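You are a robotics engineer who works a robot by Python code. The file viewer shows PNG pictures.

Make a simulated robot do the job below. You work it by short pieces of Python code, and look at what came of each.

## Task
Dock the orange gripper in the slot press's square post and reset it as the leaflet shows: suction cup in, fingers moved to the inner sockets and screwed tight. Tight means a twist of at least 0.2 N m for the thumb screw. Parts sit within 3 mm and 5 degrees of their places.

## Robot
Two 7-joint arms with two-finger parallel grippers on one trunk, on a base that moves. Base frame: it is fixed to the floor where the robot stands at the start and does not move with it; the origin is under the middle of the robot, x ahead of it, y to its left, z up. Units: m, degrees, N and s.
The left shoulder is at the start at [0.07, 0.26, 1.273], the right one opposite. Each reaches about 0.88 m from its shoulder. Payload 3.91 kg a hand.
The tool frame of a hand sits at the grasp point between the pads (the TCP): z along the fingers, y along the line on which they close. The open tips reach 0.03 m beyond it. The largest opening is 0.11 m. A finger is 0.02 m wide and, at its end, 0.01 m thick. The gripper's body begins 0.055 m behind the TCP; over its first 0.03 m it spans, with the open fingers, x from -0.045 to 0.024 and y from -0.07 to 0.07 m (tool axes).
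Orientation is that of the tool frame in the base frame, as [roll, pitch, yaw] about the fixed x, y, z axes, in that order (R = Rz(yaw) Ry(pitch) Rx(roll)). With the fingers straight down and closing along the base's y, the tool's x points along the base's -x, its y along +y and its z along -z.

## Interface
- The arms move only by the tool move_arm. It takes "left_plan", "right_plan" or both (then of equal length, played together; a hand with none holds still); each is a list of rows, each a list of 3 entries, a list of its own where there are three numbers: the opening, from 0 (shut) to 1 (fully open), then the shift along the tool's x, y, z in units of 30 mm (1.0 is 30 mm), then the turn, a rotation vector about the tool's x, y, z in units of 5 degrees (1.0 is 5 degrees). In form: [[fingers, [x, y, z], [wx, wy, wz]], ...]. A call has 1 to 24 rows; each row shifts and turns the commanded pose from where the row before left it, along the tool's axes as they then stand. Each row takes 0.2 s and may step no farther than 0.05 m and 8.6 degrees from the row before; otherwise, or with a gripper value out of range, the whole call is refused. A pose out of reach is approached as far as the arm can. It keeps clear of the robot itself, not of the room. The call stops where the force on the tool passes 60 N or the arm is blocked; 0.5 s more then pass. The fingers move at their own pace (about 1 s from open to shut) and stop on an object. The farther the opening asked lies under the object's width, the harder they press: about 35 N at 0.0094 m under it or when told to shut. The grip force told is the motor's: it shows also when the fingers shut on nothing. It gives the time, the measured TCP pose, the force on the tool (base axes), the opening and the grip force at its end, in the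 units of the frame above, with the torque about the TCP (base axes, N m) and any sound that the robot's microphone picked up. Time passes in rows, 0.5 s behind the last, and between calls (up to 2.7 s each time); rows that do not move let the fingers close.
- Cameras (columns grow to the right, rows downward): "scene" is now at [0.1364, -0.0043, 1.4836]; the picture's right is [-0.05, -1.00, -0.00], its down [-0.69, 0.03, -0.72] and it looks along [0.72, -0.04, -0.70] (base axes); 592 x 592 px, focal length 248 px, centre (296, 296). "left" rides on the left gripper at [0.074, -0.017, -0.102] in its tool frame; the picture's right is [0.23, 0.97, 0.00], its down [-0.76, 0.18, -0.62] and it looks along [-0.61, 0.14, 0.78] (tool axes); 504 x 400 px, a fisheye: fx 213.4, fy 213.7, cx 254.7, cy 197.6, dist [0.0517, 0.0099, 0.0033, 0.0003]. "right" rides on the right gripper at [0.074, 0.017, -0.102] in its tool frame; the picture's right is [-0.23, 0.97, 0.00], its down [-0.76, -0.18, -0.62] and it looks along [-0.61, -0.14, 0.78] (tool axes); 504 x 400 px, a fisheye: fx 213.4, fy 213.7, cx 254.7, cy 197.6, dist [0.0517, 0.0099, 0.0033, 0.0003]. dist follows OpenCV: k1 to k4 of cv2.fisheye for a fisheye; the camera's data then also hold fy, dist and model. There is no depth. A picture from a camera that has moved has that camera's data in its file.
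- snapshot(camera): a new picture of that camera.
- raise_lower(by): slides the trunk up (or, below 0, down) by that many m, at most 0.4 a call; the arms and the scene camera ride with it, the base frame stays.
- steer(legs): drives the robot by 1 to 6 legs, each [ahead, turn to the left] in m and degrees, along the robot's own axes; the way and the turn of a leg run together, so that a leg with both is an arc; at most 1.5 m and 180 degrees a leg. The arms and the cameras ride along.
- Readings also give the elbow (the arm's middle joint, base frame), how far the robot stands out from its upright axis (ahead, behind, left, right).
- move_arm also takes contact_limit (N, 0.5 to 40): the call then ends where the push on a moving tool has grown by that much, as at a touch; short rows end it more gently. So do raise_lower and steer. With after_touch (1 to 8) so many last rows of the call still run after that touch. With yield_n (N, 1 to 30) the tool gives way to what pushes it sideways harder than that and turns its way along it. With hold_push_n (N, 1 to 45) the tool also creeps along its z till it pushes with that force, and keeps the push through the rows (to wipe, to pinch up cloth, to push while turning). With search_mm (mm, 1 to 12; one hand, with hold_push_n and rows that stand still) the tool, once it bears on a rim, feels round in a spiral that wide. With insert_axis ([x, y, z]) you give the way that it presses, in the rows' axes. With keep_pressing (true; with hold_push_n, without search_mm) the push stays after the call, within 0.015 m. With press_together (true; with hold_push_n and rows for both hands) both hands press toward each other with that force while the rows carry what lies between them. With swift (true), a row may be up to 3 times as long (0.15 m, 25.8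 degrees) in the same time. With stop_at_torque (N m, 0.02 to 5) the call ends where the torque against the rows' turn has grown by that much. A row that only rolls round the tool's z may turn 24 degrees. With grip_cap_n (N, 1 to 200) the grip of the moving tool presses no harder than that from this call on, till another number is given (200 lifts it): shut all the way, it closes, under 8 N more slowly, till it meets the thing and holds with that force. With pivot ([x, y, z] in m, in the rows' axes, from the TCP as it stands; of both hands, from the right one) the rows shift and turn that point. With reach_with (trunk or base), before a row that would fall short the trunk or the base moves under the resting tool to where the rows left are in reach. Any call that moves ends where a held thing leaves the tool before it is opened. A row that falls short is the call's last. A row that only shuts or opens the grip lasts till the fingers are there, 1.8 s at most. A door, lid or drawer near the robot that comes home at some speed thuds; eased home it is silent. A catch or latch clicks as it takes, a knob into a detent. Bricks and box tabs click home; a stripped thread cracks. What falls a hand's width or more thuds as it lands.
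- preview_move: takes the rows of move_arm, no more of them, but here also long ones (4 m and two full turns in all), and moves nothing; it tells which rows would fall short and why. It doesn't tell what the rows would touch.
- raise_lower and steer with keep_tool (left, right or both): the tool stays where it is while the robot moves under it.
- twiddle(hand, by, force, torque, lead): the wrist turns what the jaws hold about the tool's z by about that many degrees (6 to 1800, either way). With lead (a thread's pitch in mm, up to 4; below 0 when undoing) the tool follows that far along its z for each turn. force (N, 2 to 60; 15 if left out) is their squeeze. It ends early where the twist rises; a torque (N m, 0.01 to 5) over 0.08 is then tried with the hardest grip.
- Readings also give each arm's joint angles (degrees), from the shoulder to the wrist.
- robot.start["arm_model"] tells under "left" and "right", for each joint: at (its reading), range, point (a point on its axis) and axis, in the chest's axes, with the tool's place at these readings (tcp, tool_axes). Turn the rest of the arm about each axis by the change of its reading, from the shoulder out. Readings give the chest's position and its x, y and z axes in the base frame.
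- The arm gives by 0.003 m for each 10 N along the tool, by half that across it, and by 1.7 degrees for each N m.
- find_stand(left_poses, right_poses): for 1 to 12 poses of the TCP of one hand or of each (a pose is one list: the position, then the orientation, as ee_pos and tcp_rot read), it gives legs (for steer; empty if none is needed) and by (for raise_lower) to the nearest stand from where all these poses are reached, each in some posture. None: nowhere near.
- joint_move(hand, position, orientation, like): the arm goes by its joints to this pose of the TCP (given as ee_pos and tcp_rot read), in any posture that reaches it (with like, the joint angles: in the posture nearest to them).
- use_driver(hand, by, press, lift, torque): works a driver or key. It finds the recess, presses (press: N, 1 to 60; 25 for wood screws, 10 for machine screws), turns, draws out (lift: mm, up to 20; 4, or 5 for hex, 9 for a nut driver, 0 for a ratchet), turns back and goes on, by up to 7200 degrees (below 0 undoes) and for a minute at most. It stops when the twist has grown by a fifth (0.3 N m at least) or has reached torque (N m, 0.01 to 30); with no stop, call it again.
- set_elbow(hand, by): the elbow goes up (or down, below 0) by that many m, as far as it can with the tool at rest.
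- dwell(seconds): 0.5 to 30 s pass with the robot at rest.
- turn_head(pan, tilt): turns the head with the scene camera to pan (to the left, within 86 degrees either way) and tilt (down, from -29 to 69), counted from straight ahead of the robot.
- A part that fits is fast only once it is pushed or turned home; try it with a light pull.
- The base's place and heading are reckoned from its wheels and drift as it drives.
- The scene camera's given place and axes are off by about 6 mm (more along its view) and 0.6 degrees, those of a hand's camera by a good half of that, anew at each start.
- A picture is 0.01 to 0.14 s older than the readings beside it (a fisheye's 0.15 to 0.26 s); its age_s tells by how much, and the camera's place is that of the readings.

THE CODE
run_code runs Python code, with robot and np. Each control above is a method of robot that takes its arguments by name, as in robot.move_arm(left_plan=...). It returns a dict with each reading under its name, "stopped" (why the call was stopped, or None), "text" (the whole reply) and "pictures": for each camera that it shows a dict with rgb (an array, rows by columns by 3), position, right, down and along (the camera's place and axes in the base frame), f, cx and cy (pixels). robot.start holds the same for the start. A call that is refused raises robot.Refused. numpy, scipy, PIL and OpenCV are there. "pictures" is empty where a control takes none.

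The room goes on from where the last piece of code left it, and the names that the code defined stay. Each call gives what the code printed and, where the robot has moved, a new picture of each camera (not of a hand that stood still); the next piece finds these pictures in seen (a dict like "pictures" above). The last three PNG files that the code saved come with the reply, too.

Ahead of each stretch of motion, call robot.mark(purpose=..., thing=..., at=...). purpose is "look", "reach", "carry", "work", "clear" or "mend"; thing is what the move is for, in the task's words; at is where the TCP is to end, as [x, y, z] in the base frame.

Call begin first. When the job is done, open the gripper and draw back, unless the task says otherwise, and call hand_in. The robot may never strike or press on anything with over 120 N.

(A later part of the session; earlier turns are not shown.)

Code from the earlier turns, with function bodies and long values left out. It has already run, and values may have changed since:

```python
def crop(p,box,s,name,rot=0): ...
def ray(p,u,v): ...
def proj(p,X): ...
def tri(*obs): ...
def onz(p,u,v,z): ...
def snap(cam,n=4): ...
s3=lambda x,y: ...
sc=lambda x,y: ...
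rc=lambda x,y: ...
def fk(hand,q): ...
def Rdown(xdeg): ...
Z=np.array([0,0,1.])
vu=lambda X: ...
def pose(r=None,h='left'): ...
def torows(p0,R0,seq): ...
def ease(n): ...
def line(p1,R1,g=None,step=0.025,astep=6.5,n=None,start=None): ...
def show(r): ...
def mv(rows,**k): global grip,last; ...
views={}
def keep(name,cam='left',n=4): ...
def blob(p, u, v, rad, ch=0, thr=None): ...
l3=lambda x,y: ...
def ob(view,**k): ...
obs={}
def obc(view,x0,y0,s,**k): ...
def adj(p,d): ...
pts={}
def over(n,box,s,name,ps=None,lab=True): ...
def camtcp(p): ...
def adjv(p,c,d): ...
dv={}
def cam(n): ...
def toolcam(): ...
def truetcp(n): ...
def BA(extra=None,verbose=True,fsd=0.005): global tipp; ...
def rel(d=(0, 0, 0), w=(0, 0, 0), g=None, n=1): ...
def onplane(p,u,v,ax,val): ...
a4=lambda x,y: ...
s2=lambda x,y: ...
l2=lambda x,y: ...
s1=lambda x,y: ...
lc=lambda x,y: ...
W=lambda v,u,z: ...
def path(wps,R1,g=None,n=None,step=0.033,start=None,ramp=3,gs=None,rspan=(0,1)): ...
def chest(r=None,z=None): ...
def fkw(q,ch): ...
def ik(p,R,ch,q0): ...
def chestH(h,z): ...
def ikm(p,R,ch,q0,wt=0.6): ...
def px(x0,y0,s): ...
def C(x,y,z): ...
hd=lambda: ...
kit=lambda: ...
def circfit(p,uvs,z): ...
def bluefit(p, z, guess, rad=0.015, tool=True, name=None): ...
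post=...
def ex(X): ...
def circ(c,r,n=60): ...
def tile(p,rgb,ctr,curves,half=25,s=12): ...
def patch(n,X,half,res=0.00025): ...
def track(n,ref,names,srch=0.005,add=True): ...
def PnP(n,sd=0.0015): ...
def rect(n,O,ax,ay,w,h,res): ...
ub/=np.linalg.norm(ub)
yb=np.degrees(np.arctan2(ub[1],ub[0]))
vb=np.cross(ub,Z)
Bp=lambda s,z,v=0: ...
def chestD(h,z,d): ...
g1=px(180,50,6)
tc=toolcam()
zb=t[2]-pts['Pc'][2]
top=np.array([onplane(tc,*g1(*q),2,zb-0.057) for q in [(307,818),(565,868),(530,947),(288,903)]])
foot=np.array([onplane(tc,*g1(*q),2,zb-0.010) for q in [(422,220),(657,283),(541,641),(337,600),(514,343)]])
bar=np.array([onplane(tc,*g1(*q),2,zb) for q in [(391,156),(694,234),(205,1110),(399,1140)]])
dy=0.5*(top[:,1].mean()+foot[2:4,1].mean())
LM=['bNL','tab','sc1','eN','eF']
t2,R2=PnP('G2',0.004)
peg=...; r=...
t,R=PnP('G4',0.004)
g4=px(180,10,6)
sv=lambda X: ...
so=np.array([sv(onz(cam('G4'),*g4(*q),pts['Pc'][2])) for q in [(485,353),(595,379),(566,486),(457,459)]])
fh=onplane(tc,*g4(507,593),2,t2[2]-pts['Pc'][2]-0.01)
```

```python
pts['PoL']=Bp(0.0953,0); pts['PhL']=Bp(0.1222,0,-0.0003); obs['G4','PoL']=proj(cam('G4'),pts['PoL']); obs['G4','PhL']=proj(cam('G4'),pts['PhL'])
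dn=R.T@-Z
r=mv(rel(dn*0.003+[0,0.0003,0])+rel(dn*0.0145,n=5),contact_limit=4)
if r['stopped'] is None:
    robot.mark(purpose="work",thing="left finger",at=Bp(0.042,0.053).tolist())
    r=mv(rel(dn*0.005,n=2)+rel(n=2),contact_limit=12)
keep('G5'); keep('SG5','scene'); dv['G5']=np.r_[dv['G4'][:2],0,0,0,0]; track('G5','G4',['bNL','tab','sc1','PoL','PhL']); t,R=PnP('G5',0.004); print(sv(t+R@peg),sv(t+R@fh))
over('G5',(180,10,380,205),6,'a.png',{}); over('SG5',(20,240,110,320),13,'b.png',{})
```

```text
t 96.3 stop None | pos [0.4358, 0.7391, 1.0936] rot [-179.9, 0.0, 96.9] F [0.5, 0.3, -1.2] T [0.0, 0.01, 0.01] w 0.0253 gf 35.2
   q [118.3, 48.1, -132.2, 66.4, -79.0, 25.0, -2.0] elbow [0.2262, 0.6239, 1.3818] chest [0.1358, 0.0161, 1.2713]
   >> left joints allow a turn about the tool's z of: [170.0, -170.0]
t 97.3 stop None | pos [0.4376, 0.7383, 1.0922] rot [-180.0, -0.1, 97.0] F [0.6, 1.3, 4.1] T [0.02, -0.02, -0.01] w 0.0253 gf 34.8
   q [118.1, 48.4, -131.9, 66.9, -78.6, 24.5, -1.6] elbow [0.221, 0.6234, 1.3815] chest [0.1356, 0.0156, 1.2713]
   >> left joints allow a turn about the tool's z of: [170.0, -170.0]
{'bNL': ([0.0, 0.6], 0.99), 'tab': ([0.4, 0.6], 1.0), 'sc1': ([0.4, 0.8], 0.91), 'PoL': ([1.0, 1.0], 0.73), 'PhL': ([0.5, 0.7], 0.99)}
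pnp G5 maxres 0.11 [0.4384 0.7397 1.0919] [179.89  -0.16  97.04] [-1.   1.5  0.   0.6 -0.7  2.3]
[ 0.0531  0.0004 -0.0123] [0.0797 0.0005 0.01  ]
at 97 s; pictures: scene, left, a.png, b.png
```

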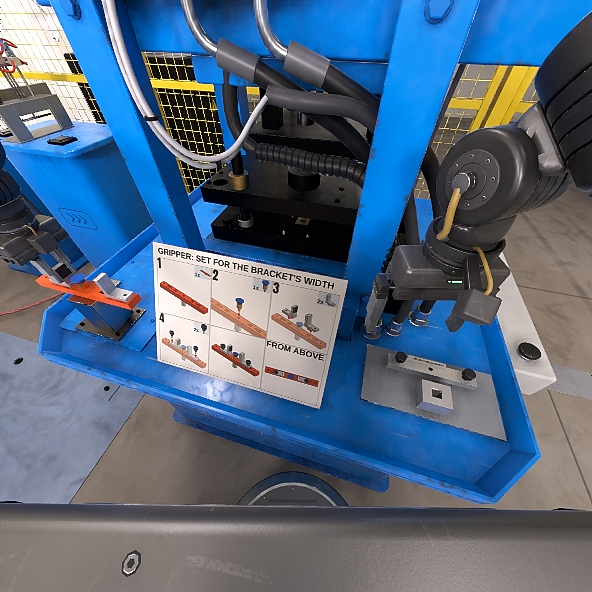

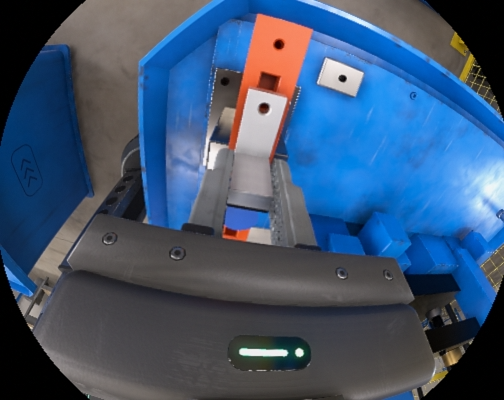

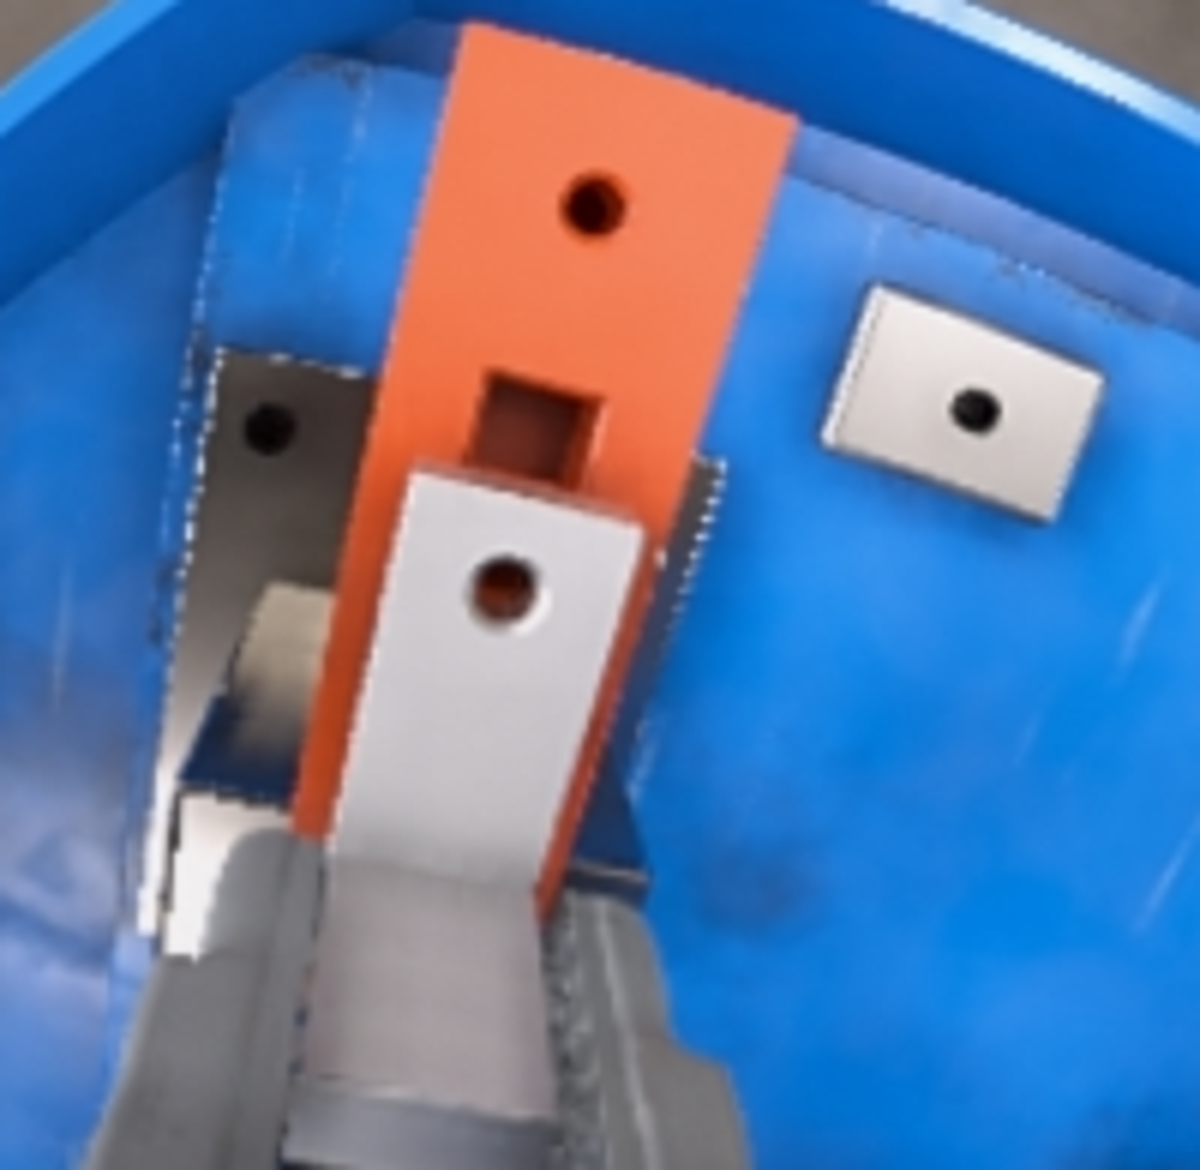

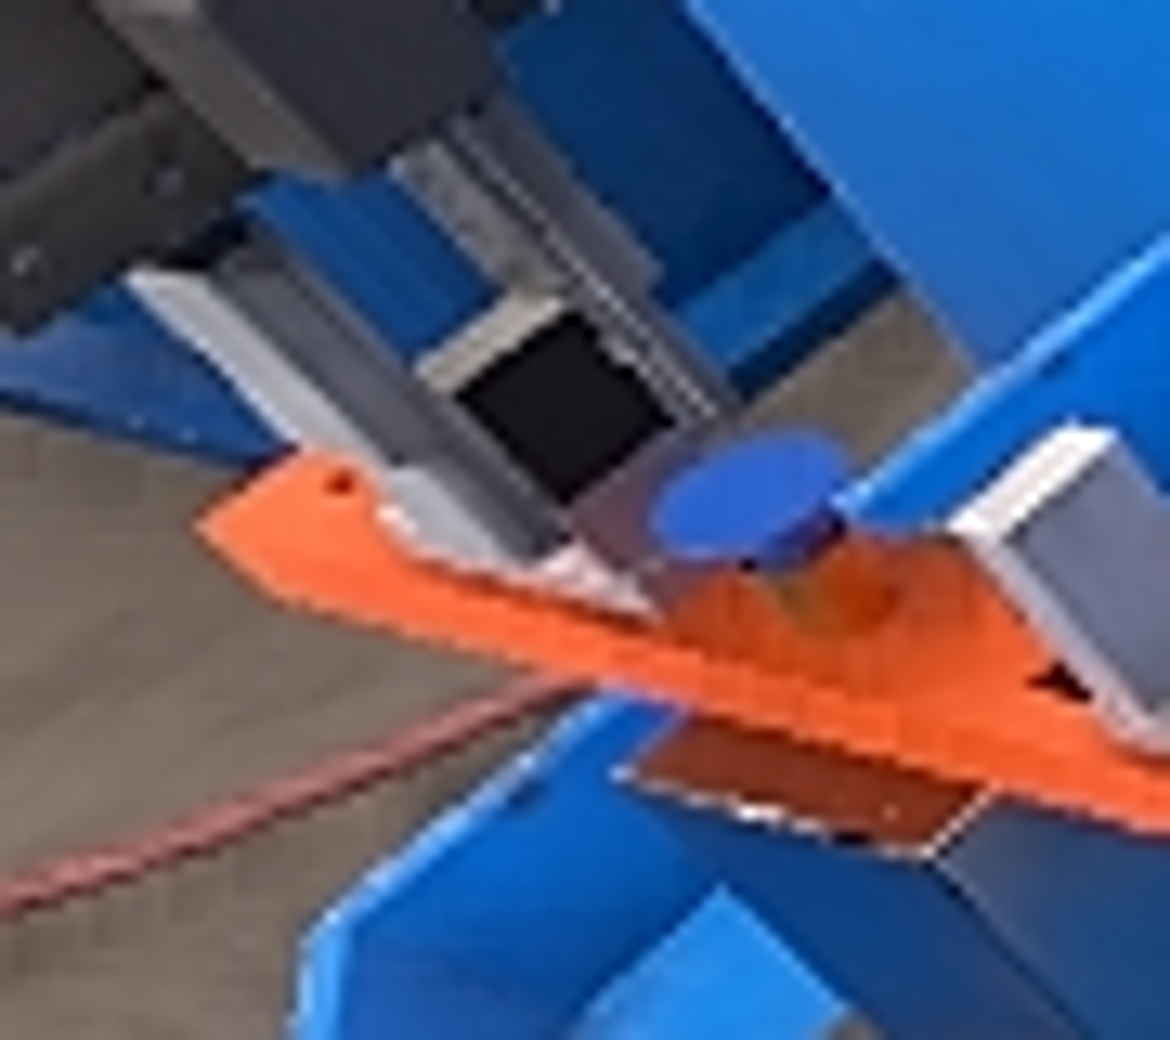

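```python
r=mv(rel(dn*0.0045,n=2)+rel()); keep('G6'); dv['G6']=np.r_[dv['G5'][:2],0,0,0,0]; track('G6','G5',['bNL','tab','sc1','PoL','PhL']); t,R=PnP('G6',0.004)
robot.mark(purpose="clear",thing="left finger",at=Bp(0.042,0.053).tolist())
r=mv(rel(-dn*0.0063,n=2)+rel(g=0.38,n=2))
keep('G7'); dv['G7']=np.r_[dv['G5'][:2],0,0,0,0]; track('G7','G5',['bNL','tab','sc1','PoL','PhL']); t,R=PnP('G7',0.004)
tg=Bp(-0.084,0.053)
robot.mark(purpose="reach",thing="right finger",at=tg.tolist())
rows=path([Bp(0.02,0.064),Bp(-0.02,0.064),tg],Rdown(yb),start=(t,R),step=0.024,ramp=2)
pv=robot.preview_move(left_plan=rows+rel((0,0,-0.022)))['text']; print(pv)
if pv.startswith('every') and r['left_width']>0.04:
    r=mv(rows); keep('H1'); keep('SH1','scene'); dv['H1']=np.r_[dv['G7'][:2],0,0,0,0]
    over('H1',(170,0,400,245),5,'a.png',post()); over('SH1',(20,220,170,340),8,'b.png',{})
```

```text
t 98.0 stop None | pos [0.4375, 0.7381, 1.0922] rot [179.9, -0.2, 97.0] F [0.2, 3.8, 12.0] T [0.04, 0.05, -0.03] w 0.0253 gf 35.0
   q [118.0, 48.4, -131.9, 66.8, -78.5, 24.4, -1.5] elbow [0.221, 0.6234, 1.3815] chest [0.136, 0.0154, 1.2719]
   >> left joints allow a turn about the tool's z of: [170.0, -170.0]
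{'bNL': ([0.7, -1.1], 0.98), 'tab': ([0.3, -1.6], 1.0), 'sc1': ([-0.2, -2.0], 0.95), 'PoL': ([0.4, -0.9], 0.99), 'PhL': ([0.5, -1.1], 1.0)}
pnp G6 maxres 0.2 [0.4384 0.7397 1.0911] [179.77  -0.17  97.1 ] [-1.5  2.4  0.4  1.4 -0.2  2.8]
t 99.1 stop None | pos [0.4377, 0.7378, 1.0905] rot [-180.0, -0.1, 97.0] F [0.0, 0.3, 0.3] T [0.01, -0.02, 0.01] w 0.0412 gf 0.1
   q [118.1, 48.6, -131.7, 67.3, -78.7, 24.2, -1.4] elbow [0.2268, 0.6268, 1.3797] chest [0.1361, 0.0159, 1.2729]
   >> left joints allow a turn about the tool's z of: [170.0, -170.0]
{'bNL': ([0.4, -0.8], 0.98), 'tab': ([0.6, -0.7], 1.0), 'sc1': ([0.7, -0.9], 0.94), 'PoL': ([0.3, -0.6], 0.98), 'PhL': ([0.4, -0.5], 1.0)}
pnp G7 maxres 0.22 [0.4382 0.7397 1.0906] [179.92  -0.17  97.11] [-1.4  2.  -0.3  0.6  0.3  1.1]
len 0.131 rows 8 max step 0.0218
every row is in reach
t 101.1 stop None | pos [0.4521, 0.6131, 1.0918] rot [-179.8, 0.1, 97.1] F [-0.3, 0.6, -0.4] T [0.0, 0.05, -0.03] w 0.0412 gf 0.2
   q [122.3, 48.3, -127.9, 95.5, -75.5, 19.8, 27.0] elbow [0.2175, 0.6196, 1.3982] chest [0.1362, 0.0159, 1.2728]
   >> left joints allow a turn about the tool's z of: [200.0, -140.0]
at 101 s; pictures: scene, left, a.png, b.png
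```

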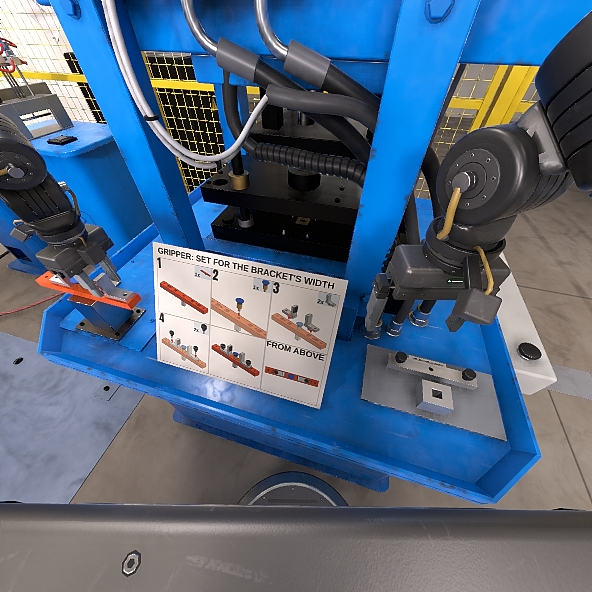

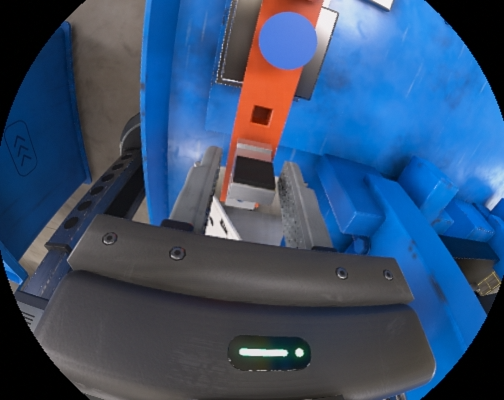

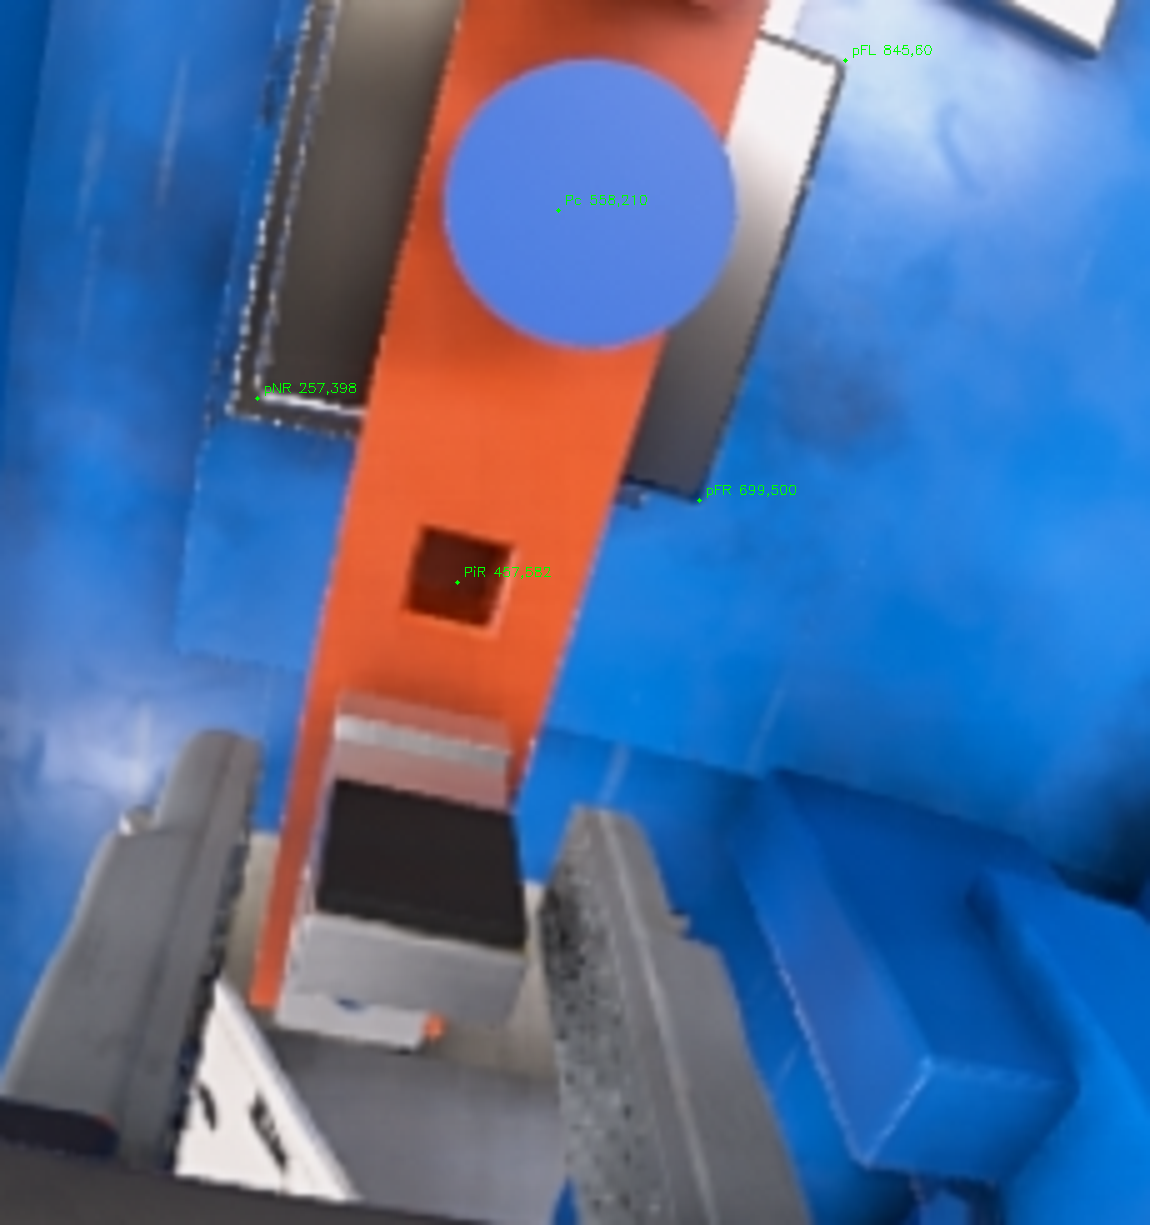

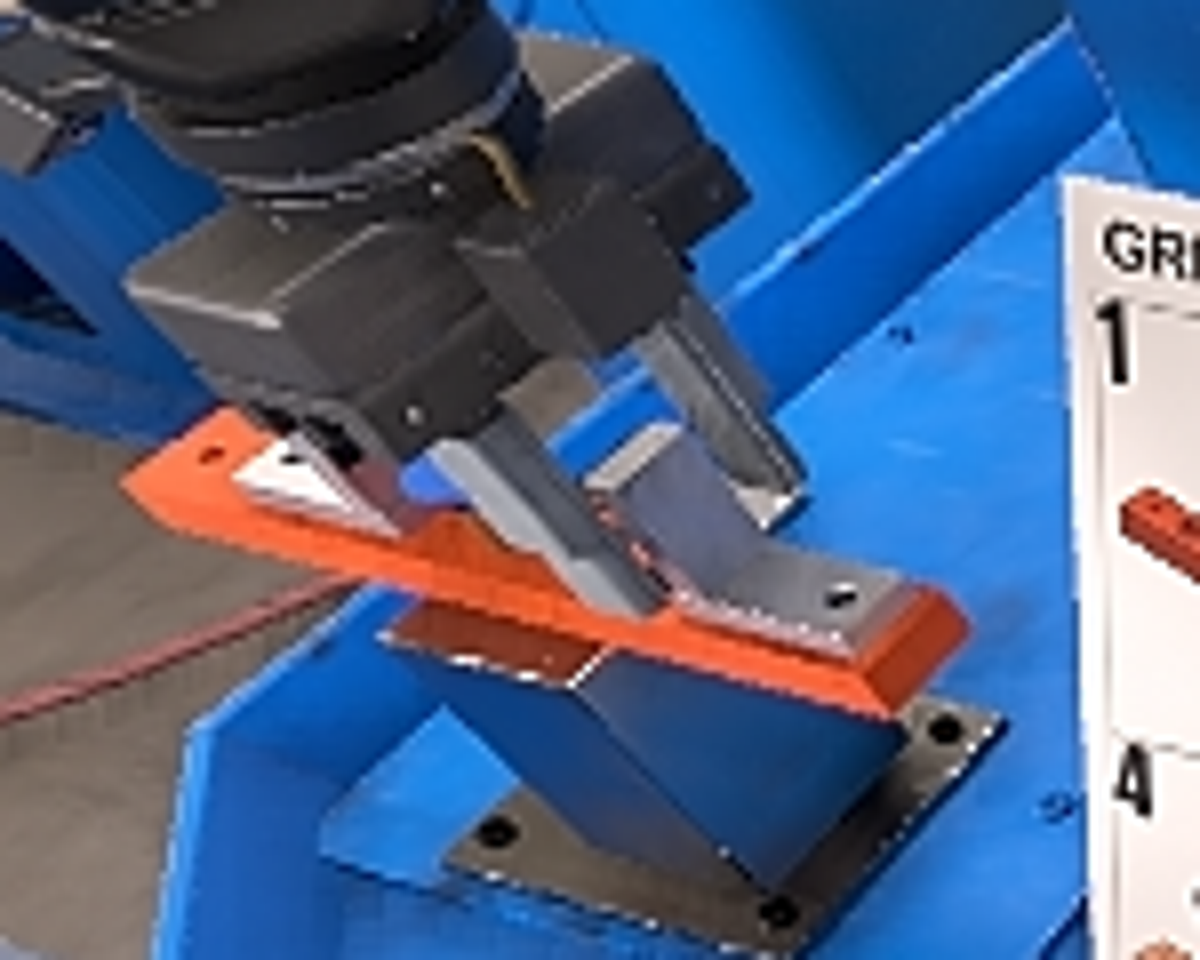

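```python
obc('H1',170,0,5,pNR=(257,400),pFR=(699,500),pFL=(846,60),PiR=(460,578))
t,R=PnP('H1',0.004); h1=px(170,0,5); zb=t[2]-pts['Pc'][2]
cf=circfit(cam('H1'),[h1(*q) for q in [(443,200),(592,57),(738,205),(592,350)]],pts['Pc'][2]+0.0305); print('cup',sv(np.r_[cf[0][:2],0]),cf)
top=np.array([onplane(tc,*h1(*q),2,zb-0.057) for q in [(307,918),(527,955),(290,988),(505,1023)]]); print(top)
foot=np.array([onplane(tc,*h1(*q),2,zb-0.010) for q in [(336,714),(511,748)]]); print(foot)
dy=0.5*(top[:,1].mean()+foot[:,1].mean()); print(dy,sv(t))
r=mv(rel((0,dy,0))+rel(g=0)+rel(g=0,n=2)); keep('H2'); keep('SH2','scene')
LM=['pNR','pFR','pFL','PiR']; dv['H2']=np.r_[dv['H1'][:2],0,0,0,0]
track('H2','H1',LM); t2,R2=PnP('H2',0.004)
if 0.02<r['left_width']<0.03:
    robot.mark(purpose="carry",thing="right finger",at=Bp(-0.042,0.053).tolist())
    r=mv(rel(R2.T@Z*0.021,n=5),contact_limit=5)
    if r['stopped'] is None:
        r=mv(rel(R2.T@(ub*0.006+Z*0.001))+rel(R2.T@(ub*0.030),n=3)+rel(R2.T@(ub*0.006-Z*0.002)))
    keep('H3'); keep('SH3','scene'); dv['H3']=np.r_[dv['H1'][:2],0,0,0,0]
    over('H2',(170,0,400,245),5,'a.png',post());over('H3',(170,0,400,245),5,'b.png',post()); over('SH3',(50,240,150,330),12,'c.png',{})
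```

```text
pnp H1 maxres 0.64 [0.453  0.6166 1.0924] [-179.75    0.18   97.08] [-1.6  1.9  0.2  0.4 -0.1 -0.6]
cup [-0.0003  0.0002 -1.0392] (array([0.4435, 0.6978, 0.0152]), np.float64(4.121750924275004e-05))
[[ 0.0063 -0.0122 -0.0038]
 [ 0.0069  0.0124 -0.0038]
 [-0.0037 -0.0125 -0.0038]
 [-0.0032  0.0127 -0.0038]]
[[ 0.0091 -0.0127  0.0432]
 [ 0.0095  0.0132  0.0432]]
0.00017143631249003023 [-0.082  -0.0004  0.0532]
t 102.2 stop None | pos [0.4526, 0.6131, 1.0926] rot [-179.8, 0.2, 97.0] F [-0.2, 0.3, -0.2] T [0.01, -0.04, -0.01] w 0.0254 gf 35.0
   q [122.4, 48.4, -127.9, 95.6, -75.6, 19.9, 26.9] elbow [0.2175, 0.6196, 1.3982] chest [0.1362, 0.0159, 1.2728]
   >> left joints allow a turn about the tool's z of: [200.0, -140.0]
{'pNR': ([-0.3, 0.5], 0.94), 'pFR': ([-0.4, 0.5], 0.99), 'pFL': ([-0.3, 0.3], 0.94), 'PiR': ([-0.4, 0.6], 0.99)}
pnp H2 maxres 0.72 [0.4535 0.6154 1.0929] [-179.64    0.21   97.07] [-1.2  1.4  0.2  0.4 -0.1  1.2]
t 103.6 stop None | pos [0.4536, 0.6144, 1.1131] rot [-179.9, 0.2, 97.0] F [0.2, -0.2, -0.4] T [0.03, 0.0, 0.03] w 0.0254 gf 35.5
   q [124.5, 47.8, -127.3, 94.7, -77.9, 21.8, 26.0] elbow [0.2151, 0.6157, 1.4112] chest [0.1362, 0.016, 1.2728]
   >> left joints allow a turn about the tool's z of: [200.0, -140.0]
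t 105.0 stop None | pos [0.4481, 0.6552, 1.1119] rot [-179.8, 0.2, 97.0] F [0.0, 0.3, 0.1] T [-0.01, 0.02, 0.02] w 0.0254 gf 34.9
   q [124.1, 48.6, -129.7, 86.7, -78.7, 22.8, 16.9] elbow [0.2119, 0.6206, 1.4074] chest [0.1363, 0.0163, 1.2728]
   >> left joints allow a turn about the tool's z of: [190.0, -150.0]
at 105 s; pictures: scene, left, a.png, b.png, c.png
```

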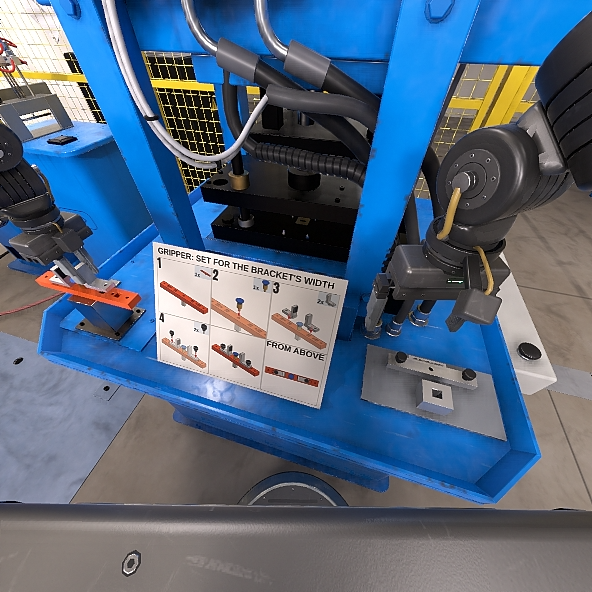

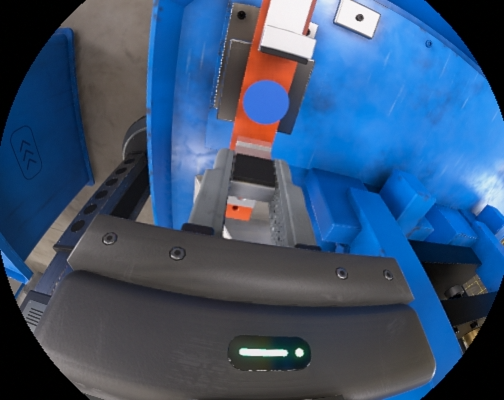

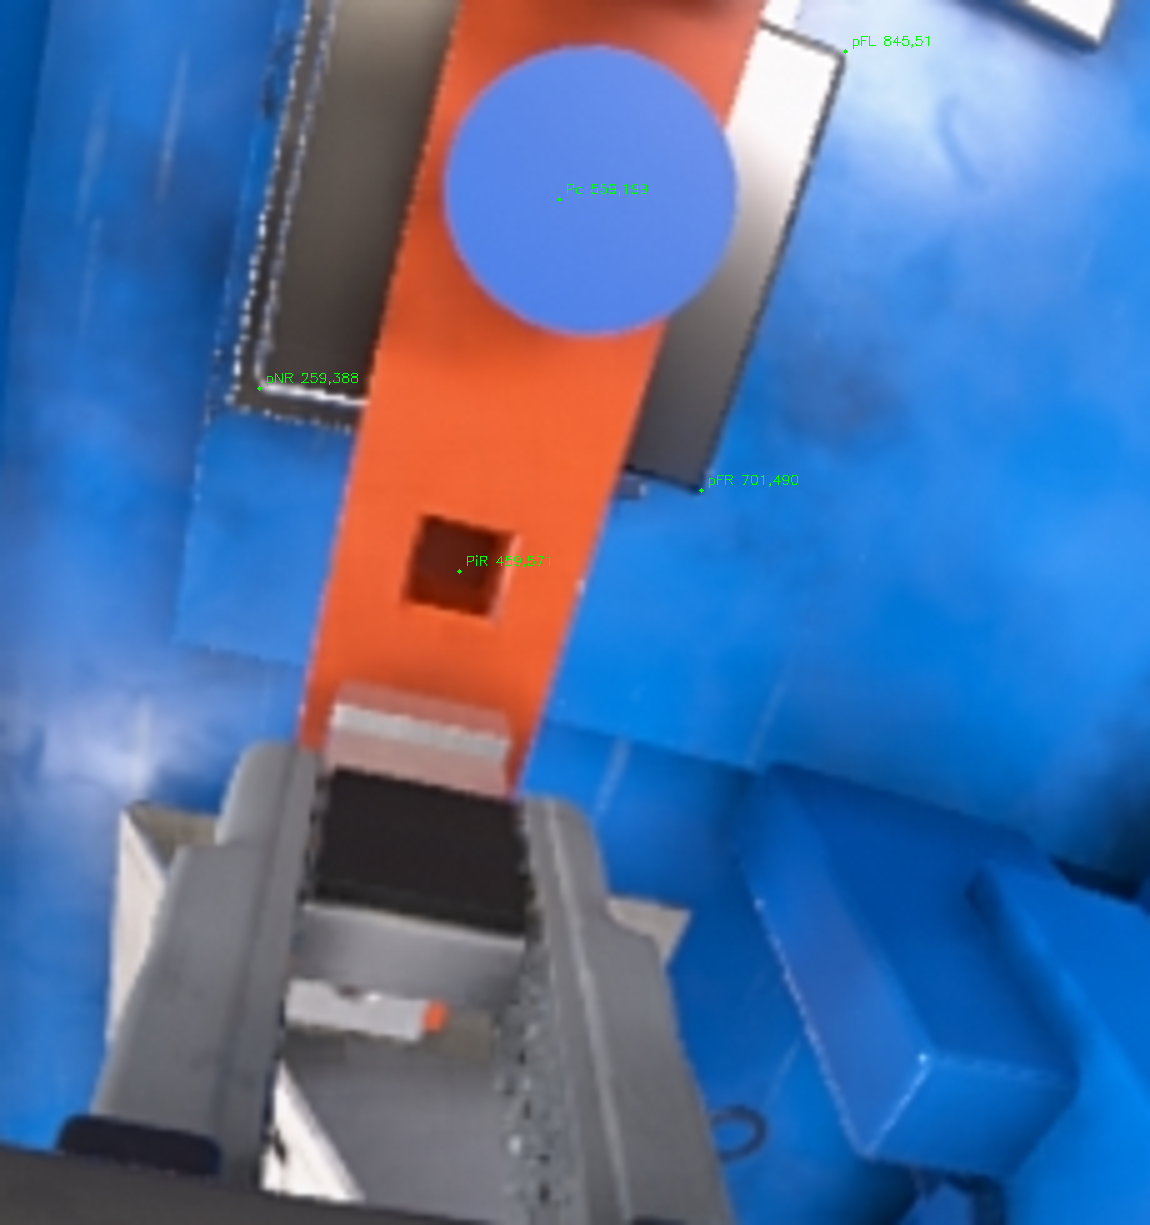

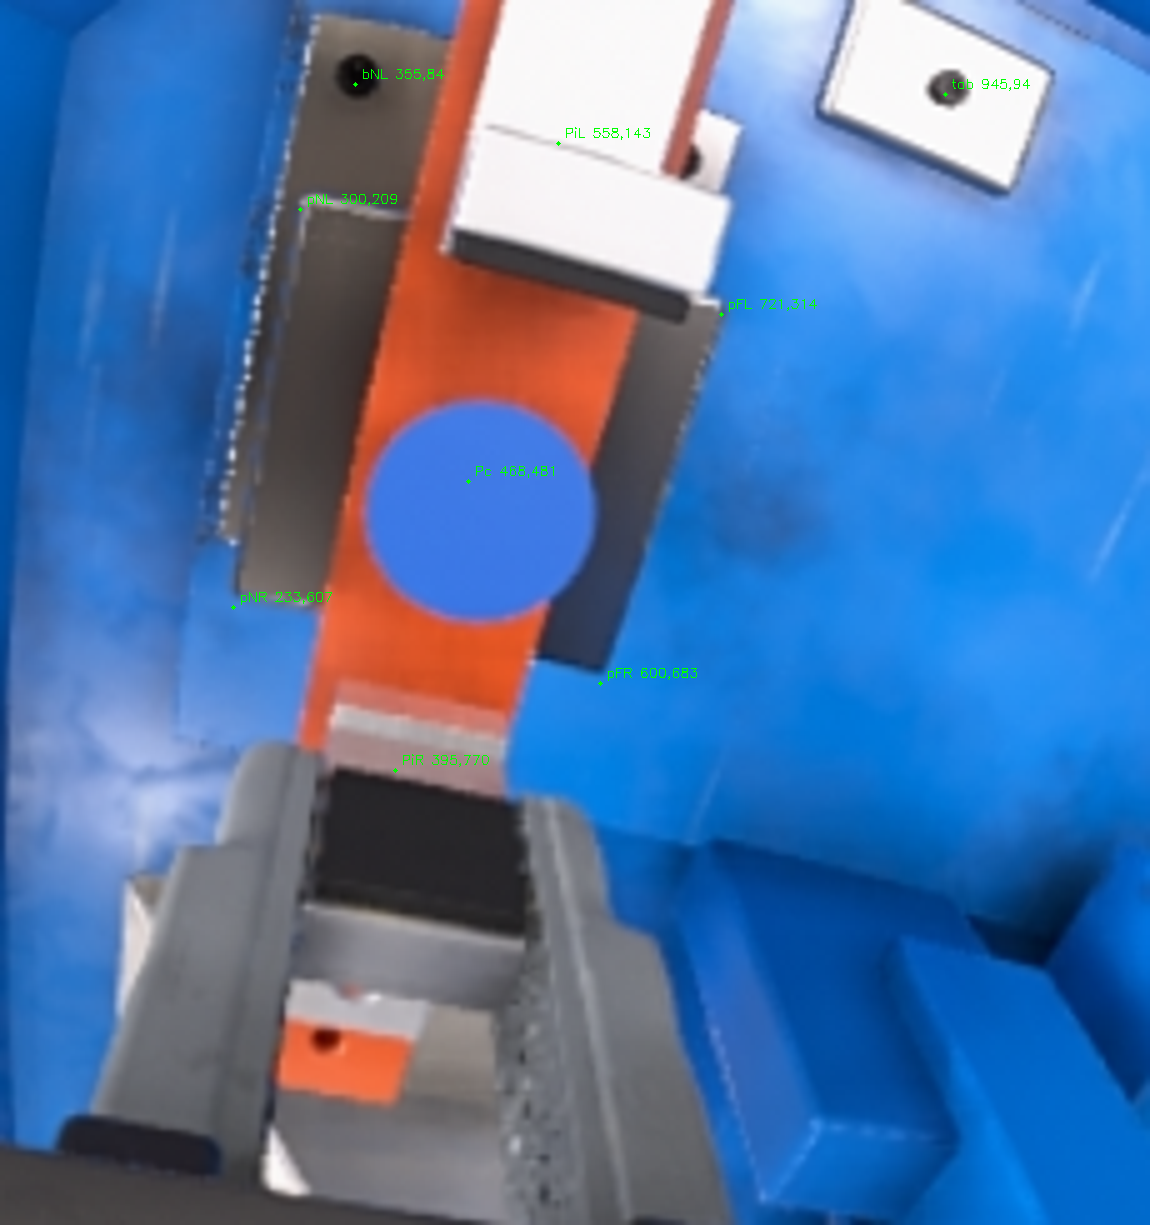

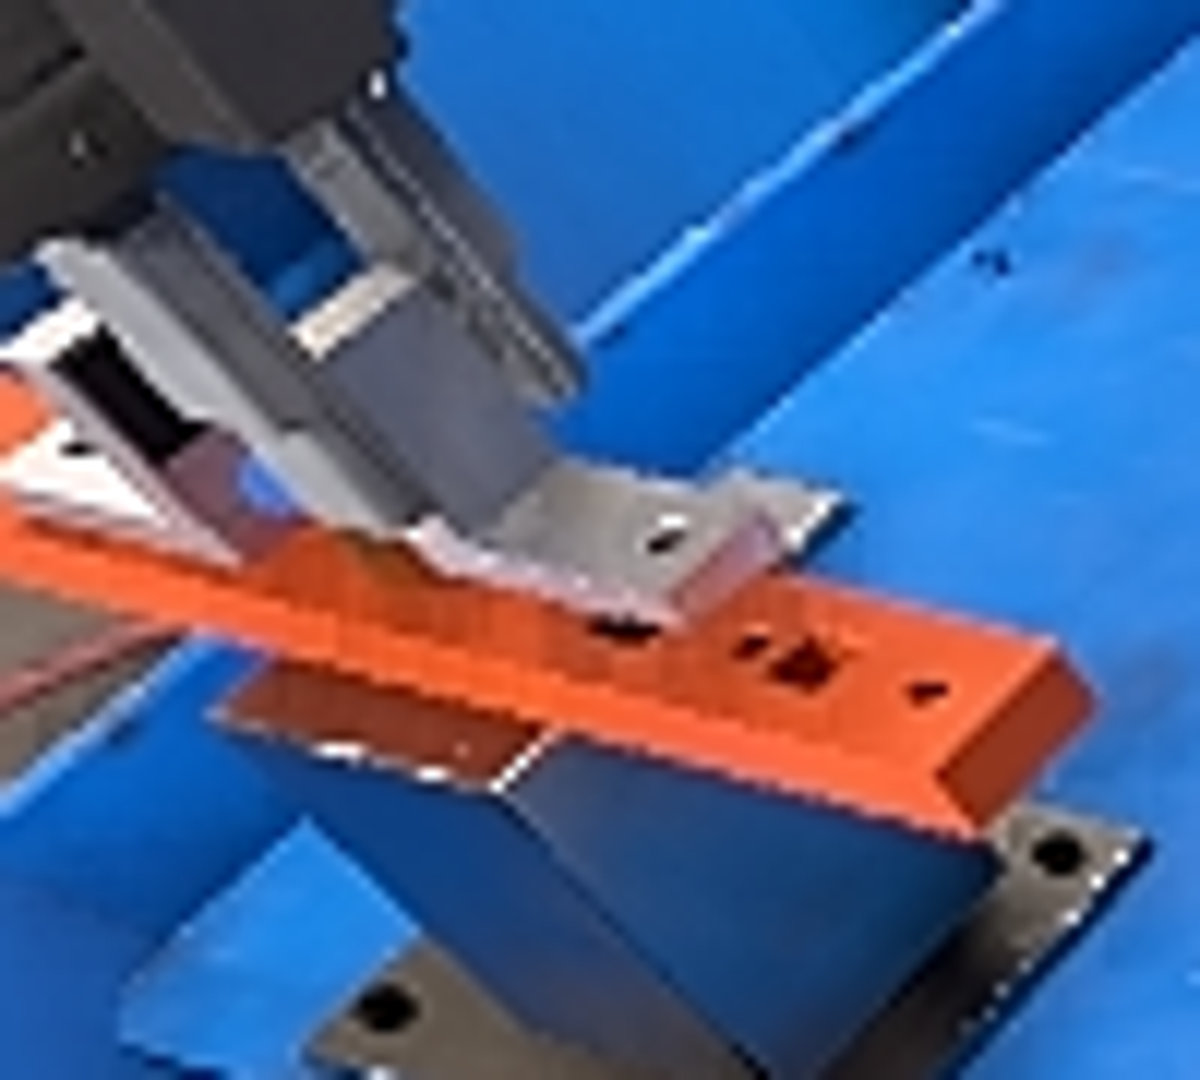

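```python
obc('H3',170,0,5,pNR=(236,596),pFR=(602,674),pFL=(724,301),pNL=(302,197),bNL=(357,76),tab=(948,87))
ob('H3',sc1=blob(views['H3'],429,44,6,ch=2))
t,R=PnP('H3',0.004); peg=np.array([-0.012,0,0.065])
cf=circfit(cam('H3'),[h1(*q) for q in [(364,508),(481,397),(598,512),(481,624)]],pts['Pc'][2]+0.0305); print('cup',sv(np.r_[cf[0][:2],0]),cf)
cf=circfit(cam('H2'),[h1(*q) for q in [(443,187),(592,43),(739,191),(592,339)]],pts['Pc'][2]+0.0305); print('cup',sv(np.r_[cf[0][:2],0]),cf)
print('peg at grip',sv(t2+R2@peg),'now',sv(t+R@peg))
d=(t2+R2@peg+0.042*ub)-(t+R@peg); print(R.T@d); dn=R.T@-Z
if np.hypot(*d[:2])<0.002:
    r=mv(rel(dn*0.003+R.T@np.r_[d[:2],0])+rel(dn*(-d[2]-0.004),n=5),contact_limit=4)
    if r['stopped'] is None:
        robot.mark(purpose="work",thing="right finger",at=Bp(-0.042,0.053).tolist())
        r=mv(rel(dn*0.007,n=3)+rel(n=2),contact_limit=16)
    keep('H4'); keep('SH4','scene'); dv['H4']=np.r_[dv['H3'][:2],0,0,0,0]; track('H4','H3',['bNL','tab','sc1','pNR','pFR','pNL']); t,R=PnP('H4',0.004); print(sv(t+R@peg))
    over('H4',(170,0,400,245),5,'a.png',{}); over('SH4',(50,240,150,330),12,'b.png',{})
```

```text
pnp H3 maxres 0.37 [0.4488 0.6569 1.1126] [-179.67    0.31   97.09] [-1.2 -0.2  0.2 -0.   0.4  0.9]
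cup [ 0.0001  0.0004 -1.0392] (array([0.4437, 0.6982, 0.0153]), np.float64(5.77852657656034e-05))
cup [-0.0004  0.0003 -1.0392] (array([0.4436, 0.6978, 0.0153]), np.float64(0.00010378674859859438))
peg at grip [-0.0956 -0.0005 -0.0112] now [-0.054   0.0001  0.0085]
[ 0.0005 -0.0004  0.0197]
t 106.7 stop None | pos [0.447, 0.6558, 1.094] rot [-179.9, 0.2, 97.0] F [1.6, -1.2, -0.2] T [0.01, -0.02, 0.01] w 0.0254 gf 35.2
   q [122.9, 49.0, -131.1, 87.8, -75.8, 21.8, 18.1] elbow [0.2111, 0.6219, 1.3979] chest [0.1361, 0.0149, 1.2709]
   >> left joints allow a turn about the tool's z of: [190.0, -150.0]
t 107.9 stop None | pos [0.4472, 0.6555, 1.0917] rot [-179.9, 0.1, 97.0] F [-0.5, 1.6, 10.7] T [-0.06, 0.0, -0.04] w 0.0254 gf 34.6
   q [122.5, 49.0, -131.0, 87.6, -75.6, 21.5, 18.0] elbow [0.2115, 0.624, 1.396] chest [0.1351, 0.0142, 1.2711]
   >> left joints allow a turn about the tool's z of: [190.0, -150.0]
{'bNL': ([-0.1, -1.7], 0.99), 'tab': ([-0.2, -1.7], 0.99), 'sc1': ([-0.3, -1.9], 0.97), 'pNR': ([-0.2, -1.6], 0.93), 'pFR': ([-0.4, -1.5], 0.99), 'pNL': ([0.3, -1.9], 0.89)}
pnp H4 maxres 0.36 [0.448  0.6574 1.0927] [-179.9     0.15   97.11] [-1.5  1.8  0.6 -1.1 -0.4  0.7]
[-0.0532 -0.0005 -0.0114]
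at 108 s; pictures: scene, left, a.png, b.png
```

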